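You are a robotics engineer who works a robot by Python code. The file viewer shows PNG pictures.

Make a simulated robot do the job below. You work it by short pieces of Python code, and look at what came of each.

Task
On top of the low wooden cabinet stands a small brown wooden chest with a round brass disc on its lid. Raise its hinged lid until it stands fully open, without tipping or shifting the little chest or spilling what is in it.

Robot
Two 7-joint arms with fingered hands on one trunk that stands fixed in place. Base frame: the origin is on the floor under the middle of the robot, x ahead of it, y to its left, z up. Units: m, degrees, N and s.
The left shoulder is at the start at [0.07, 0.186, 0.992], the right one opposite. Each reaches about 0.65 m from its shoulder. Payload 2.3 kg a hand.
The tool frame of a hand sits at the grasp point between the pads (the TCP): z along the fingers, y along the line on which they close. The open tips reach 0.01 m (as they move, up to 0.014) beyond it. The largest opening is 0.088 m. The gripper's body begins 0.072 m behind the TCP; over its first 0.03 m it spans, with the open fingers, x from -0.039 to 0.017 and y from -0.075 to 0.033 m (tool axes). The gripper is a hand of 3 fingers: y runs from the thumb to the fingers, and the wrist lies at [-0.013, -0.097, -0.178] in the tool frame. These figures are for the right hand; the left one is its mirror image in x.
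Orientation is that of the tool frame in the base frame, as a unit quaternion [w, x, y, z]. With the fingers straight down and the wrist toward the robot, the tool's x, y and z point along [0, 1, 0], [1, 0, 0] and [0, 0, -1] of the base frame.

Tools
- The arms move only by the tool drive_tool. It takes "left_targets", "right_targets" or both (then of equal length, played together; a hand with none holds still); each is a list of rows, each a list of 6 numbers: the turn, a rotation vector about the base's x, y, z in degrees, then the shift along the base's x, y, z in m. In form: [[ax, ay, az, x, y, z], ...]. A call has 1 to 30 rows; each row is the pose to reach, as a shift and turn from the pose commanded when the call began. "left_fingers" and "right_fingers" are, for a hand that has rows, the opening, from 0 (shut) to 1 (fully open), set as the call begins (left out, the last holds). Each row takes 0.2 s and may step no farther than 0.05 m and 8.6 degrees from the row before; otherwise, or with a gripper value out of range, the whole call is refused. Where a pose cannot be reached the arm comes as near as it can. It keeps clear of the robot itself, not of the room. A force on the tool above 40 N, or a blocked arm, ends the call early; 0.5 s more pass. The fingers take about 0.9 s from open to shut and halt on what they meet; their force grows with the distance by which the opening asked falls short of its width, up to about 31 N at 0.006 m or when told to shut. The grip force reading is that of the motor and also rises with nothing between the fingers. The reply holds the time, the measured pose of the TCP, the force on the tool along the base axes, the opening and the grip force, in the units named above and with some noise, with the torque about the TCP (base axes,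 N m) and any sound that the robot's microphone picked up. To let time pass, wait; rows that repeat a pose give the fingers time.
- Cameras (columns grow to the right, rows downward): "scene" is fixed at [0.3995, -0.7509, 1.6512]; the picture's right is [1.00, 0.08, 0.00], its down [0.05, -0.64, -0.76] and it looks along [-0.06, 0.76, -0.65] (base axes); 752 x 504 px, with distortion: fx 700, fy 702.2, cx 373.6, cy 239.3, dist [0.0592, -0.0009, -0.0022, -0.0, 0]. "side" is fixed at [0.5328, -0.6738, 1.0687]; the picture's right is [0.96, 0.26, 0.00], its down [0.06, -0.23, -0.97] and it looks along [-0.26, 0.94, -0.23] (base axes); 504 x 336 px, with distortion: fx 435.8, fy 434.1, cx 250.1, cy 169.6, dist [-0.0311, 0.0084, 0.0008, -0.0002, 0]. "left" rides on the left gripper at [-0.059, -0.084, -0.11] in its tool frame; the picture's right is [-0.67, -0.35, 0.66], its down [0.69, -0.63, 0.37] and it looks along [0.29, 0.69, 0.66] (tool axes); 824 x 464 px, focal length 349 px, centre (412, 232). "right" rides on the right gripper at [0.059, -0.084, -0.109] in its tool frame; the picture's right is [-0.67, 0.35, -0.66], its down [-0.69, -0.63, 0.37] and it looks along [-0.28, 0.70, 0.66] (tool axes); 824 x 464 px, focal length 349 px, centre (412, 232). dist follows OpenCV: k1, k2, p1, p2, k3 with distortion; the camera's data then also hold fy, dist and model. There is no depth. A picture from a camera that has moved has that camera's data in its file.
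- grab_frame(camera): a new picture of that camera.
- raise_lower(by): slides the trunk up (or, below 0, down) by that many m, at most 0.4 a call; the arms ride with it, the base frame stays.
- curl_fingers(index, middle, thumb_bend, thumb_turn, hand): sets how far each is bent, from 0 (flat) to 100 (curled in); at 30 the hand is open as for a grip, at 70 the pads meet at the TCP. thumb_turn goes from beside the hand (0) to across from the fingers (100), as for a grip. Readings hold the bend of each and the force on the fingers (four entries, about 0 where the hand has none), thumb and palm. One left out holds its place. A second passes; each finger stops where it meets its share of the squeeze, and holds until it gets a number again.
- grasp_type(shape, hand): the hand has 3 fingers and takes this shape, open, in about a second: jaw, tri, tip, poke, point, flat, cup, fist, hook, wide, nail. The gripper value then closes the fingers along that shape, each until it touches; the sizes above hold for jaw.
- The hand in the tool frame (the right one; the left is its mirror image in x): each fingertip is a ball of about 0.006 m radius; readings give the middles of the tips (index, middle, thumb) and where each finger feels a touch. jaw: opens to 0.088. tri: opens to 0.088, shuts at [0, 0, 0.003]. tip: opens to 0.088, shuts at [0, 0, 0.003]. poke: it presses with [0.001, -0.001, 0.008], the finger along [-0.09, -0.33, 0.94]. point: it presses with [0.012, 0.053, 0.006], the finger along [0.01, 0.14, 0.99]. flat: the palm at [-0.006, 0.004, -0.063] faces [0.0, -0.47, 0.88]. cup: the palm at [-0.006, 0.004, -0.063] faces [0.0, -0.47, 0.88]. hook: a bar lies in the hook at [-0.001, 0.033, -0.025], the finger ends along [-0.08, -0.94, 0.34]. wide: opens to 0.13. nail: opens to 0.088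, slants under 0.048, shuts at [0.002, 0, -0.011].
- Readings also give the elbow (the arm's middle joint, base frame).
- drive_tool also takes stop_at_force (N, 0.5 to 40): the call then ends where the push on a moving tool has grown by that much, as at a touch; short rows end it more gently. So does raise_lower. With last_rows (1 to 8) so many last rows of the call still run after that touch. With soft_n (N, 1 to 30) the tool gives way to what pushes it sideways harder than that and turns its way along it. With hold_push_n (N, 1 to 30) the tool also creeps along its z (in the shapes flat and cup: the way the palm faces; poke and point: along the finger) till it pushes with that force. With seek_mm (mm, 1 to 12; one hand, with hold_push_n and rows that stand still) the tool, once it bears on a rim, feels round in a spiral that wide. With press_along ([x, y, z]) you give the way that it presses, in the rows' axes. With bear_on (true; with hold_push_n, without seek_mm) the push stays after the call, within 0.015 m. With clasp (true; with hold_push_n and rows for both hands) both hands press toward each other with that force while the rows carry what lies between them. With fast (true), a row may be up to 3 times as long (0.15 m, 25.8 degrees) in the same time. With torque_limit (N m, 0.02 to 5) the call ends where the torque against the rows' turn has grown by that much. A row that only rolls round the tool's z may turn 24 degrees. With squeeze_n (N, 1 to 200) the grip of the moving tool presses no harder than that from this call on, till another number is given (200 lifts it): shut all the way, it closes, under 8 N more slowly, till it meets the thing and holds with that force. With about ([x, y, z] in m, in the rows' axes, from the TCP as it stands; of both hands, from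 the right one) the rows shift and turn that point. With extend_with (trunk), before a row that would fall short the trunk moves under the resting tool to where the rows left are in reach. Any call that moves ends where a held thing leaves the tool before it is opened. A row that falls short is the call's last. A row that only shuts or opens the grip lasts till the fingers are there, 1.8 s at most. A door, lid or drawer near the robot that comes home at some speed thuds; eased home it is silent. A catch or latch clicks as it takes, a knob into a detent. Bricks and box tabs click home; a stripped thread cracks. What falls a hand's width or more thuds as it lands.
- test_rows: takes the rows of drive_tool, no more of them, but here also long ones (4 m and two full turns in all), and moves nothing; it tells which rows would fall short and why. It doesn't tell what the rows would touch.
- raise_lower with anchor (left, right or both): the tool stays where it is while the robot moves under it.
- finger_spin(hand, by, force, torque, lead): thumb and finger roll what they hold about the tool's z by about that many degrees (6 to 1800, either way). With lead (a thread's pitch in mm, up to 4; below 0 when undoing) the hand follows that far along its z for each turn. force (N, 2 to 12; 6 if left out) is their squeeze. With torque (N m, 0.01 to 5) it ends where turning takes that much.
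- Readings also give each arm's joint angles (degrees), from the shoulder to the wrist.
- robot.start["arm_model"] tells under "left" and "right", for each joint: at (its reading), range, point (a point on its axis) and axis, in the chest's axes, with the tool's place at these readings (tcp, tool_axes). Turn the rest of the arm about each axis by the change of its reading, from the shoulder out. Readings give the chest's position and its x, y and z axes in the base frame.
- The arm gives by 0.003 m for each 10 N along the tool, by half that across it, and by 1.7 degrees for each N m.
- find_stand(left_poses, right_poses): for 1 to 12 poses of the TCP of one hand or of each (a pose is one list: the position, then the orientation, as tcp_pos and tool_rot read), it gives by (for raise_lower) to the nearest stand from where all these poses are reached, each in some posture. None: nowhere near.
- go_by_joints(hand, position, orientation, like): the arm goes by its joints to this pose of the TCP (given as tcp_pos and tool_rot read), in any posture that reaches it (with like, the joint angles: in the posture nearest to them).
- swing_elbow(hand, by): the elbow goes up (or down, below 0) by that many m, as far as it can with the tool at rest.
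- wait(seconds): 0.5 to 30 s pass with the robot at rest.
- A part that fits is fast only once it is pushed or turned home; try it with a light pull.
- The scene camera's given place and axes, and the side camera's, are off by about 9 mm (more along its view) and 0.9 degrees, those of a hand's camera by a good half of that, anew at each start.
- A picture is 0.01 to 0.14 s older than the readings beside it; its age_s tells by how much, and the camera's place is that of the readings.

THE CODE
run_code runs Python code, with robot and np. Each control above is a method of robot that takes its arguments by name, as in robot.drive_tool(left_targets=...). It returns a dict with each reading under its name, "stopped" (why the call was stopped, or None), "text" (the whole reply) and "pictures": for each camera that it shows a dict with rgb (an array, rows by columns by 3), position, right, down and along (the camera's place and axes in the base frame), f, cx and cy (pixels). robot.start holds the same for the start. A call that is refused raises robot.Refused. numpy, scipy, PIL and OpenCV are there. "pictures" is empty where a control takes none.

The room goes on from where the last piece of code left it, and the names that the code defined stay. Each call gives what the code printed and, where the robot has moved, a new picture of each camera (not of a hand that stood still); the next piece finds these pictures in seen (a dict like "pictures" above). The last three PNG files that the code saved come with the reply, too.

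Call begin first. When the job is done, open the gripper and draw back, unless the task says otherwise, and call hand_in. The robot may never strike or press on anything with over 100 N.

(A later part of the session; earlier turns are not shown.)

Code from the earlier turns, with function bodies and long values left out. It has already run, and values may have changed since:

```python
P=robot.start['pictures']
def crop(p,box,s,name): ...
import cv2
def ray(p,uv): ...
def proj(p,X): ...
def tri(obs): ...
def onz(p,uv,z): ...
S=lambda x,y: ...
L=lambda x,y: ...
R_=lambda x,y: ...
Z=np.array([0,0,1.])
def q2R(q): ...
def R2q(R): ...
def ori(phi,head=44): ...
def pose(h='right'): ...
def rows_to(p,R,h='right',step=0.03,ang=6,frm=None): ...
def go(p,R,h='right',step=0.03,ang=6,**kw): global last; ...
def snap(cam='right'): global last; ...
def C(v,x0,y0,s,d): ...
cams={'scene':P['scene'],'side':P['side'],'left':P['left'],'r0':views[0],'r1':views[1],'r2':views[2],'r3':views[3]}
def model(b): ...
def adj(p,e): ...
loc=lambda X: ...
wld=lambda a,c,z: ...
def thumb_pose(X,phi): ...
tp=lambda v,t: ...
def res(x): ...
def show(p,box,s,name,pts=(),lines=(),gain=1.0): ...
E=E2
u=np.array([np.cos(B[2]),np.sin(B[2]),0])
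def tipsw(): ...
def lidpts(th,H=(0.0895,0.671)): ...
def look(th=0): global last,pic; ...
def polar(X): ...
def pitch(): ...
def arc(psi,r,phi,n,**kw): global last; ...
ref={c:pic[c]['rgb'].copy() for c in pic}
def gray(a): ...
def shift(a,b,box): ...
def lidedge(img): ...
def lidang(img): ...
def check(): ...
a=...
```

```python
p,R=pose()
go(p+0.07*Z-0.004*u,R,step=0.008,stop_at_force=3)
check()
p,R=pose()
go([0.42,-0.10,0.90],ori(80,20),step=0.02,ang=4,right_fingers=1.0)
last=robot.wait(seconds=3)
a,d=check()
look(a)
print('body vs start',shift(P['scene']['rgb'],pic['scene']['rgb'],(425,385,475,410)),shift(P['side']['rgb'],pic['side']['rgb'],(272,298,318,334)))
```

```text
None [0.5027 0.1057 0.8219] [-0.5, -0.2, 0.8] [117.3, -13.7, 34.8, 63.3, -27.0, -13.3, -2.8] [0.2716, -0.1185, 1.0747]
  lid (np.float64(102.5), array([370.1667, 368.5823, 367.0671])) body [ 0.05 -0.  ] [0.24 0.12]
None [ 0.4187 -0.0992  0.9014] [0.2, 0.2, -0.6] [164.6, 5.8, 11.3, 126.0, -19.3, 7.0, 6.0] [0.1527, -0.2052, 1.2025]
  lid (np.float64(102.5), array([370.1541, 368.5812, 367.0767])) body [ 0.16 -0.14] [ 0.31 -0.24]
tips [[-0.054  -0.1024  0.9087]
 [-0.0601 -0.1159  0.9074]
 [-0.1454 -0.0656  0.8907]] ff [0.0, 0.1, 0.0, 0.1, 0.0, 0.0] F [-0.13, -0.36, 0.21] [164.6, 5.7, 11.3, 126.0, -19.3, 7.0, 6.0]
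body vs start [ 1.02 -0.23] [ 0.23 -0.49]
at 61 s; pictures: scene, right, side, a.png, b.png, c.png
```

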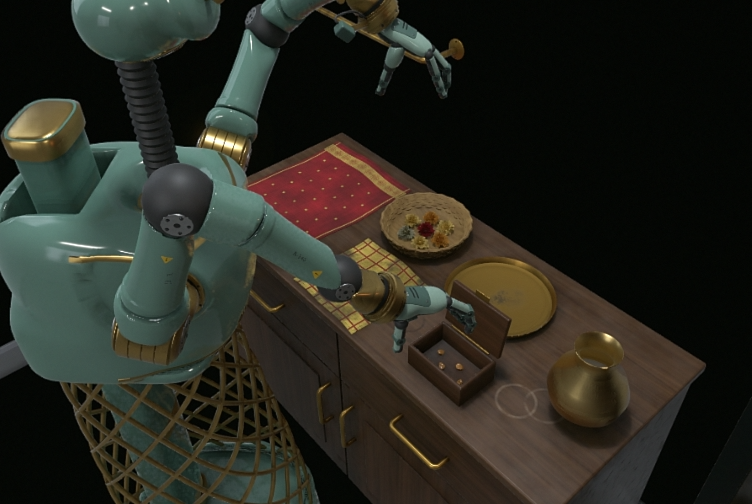

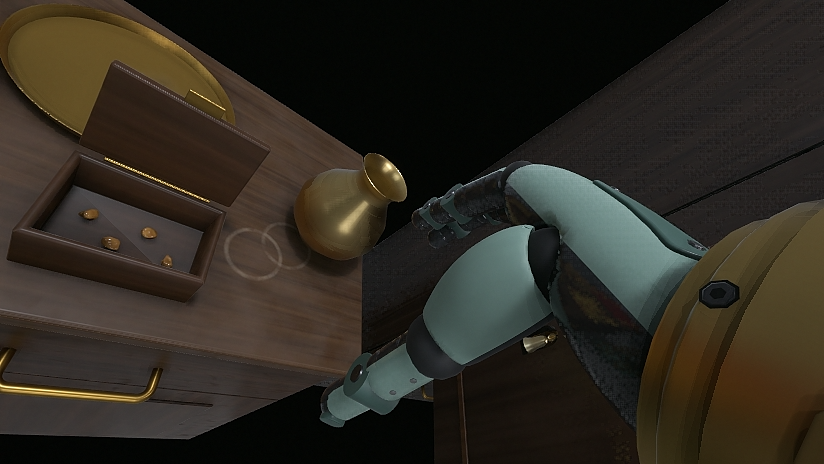

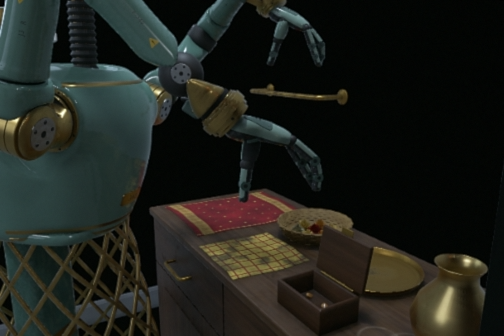

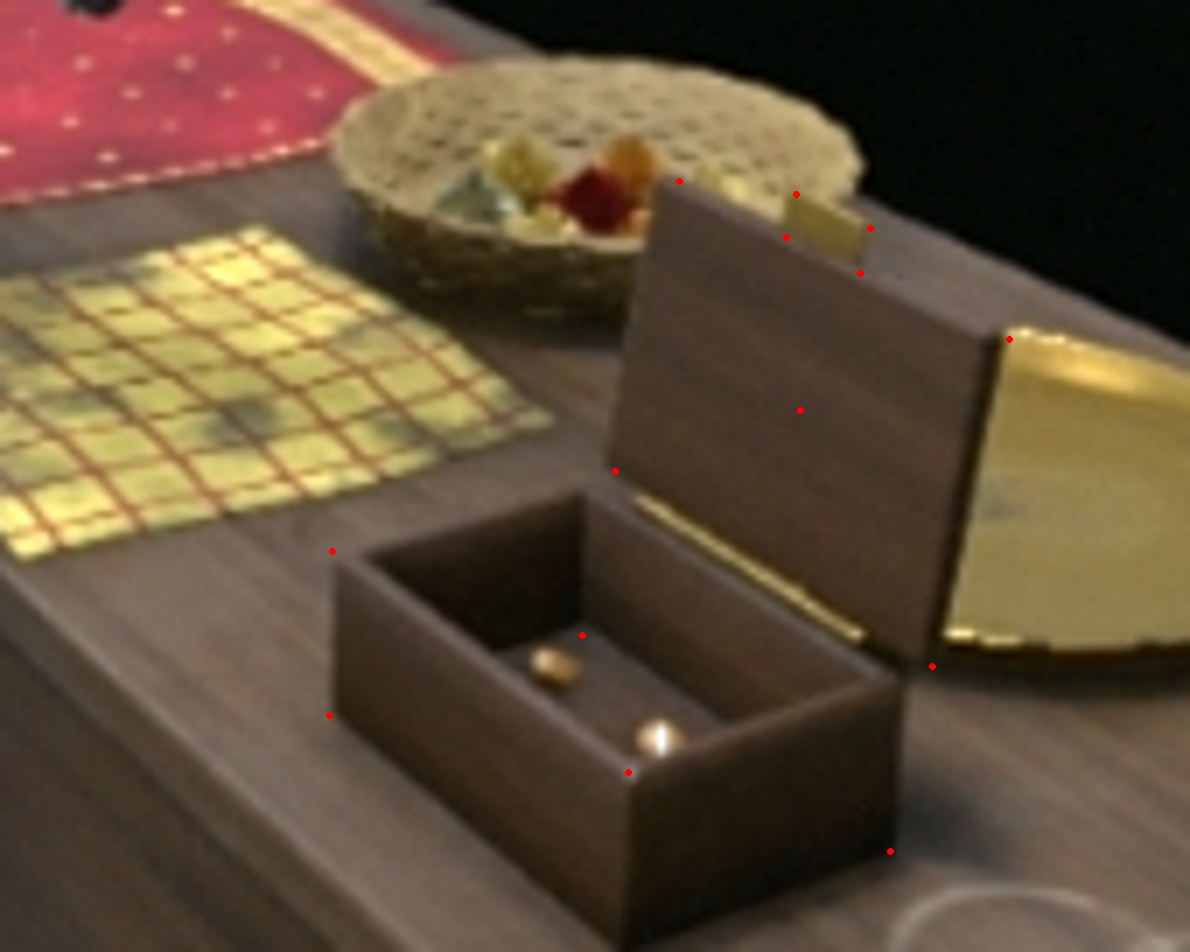

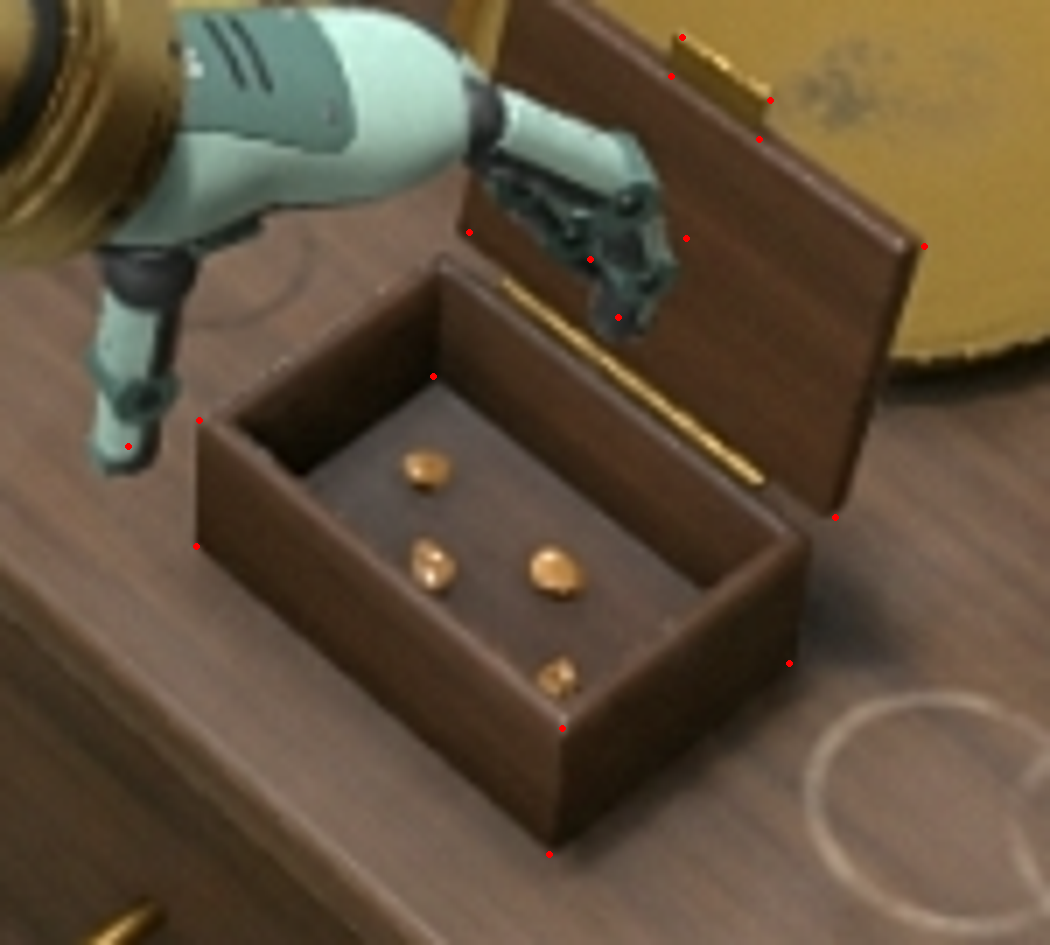

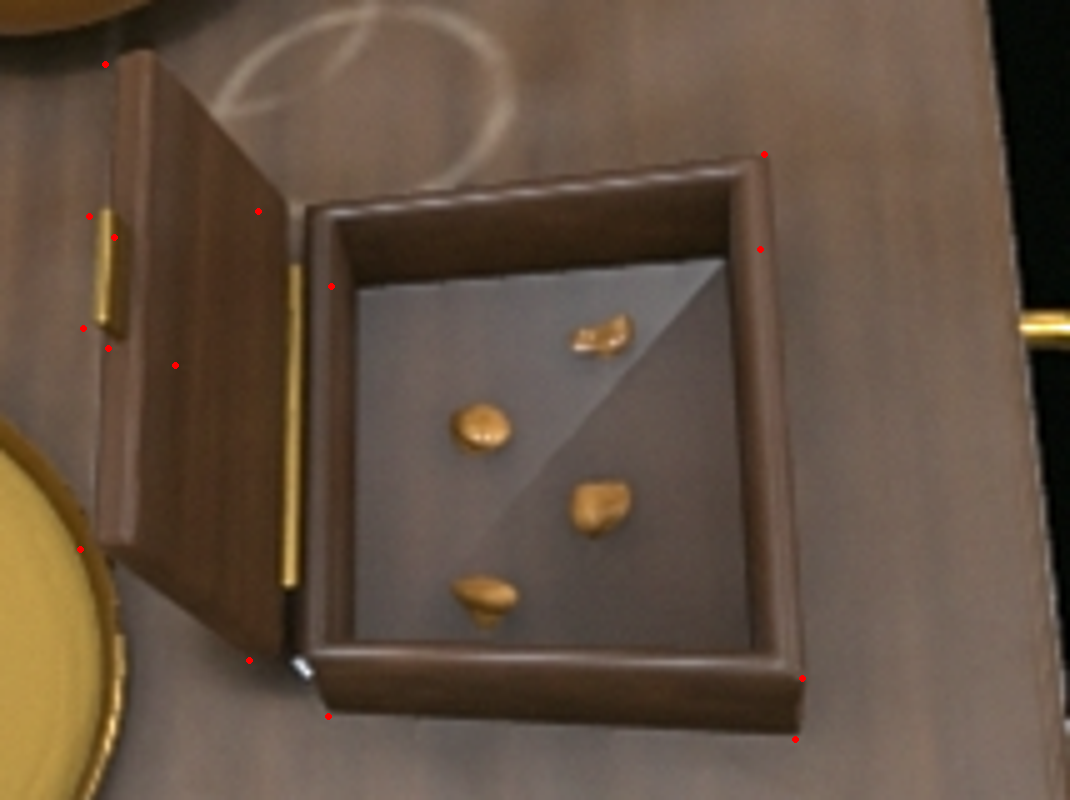

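Request:
hand_in()

```text
Handed in.
```

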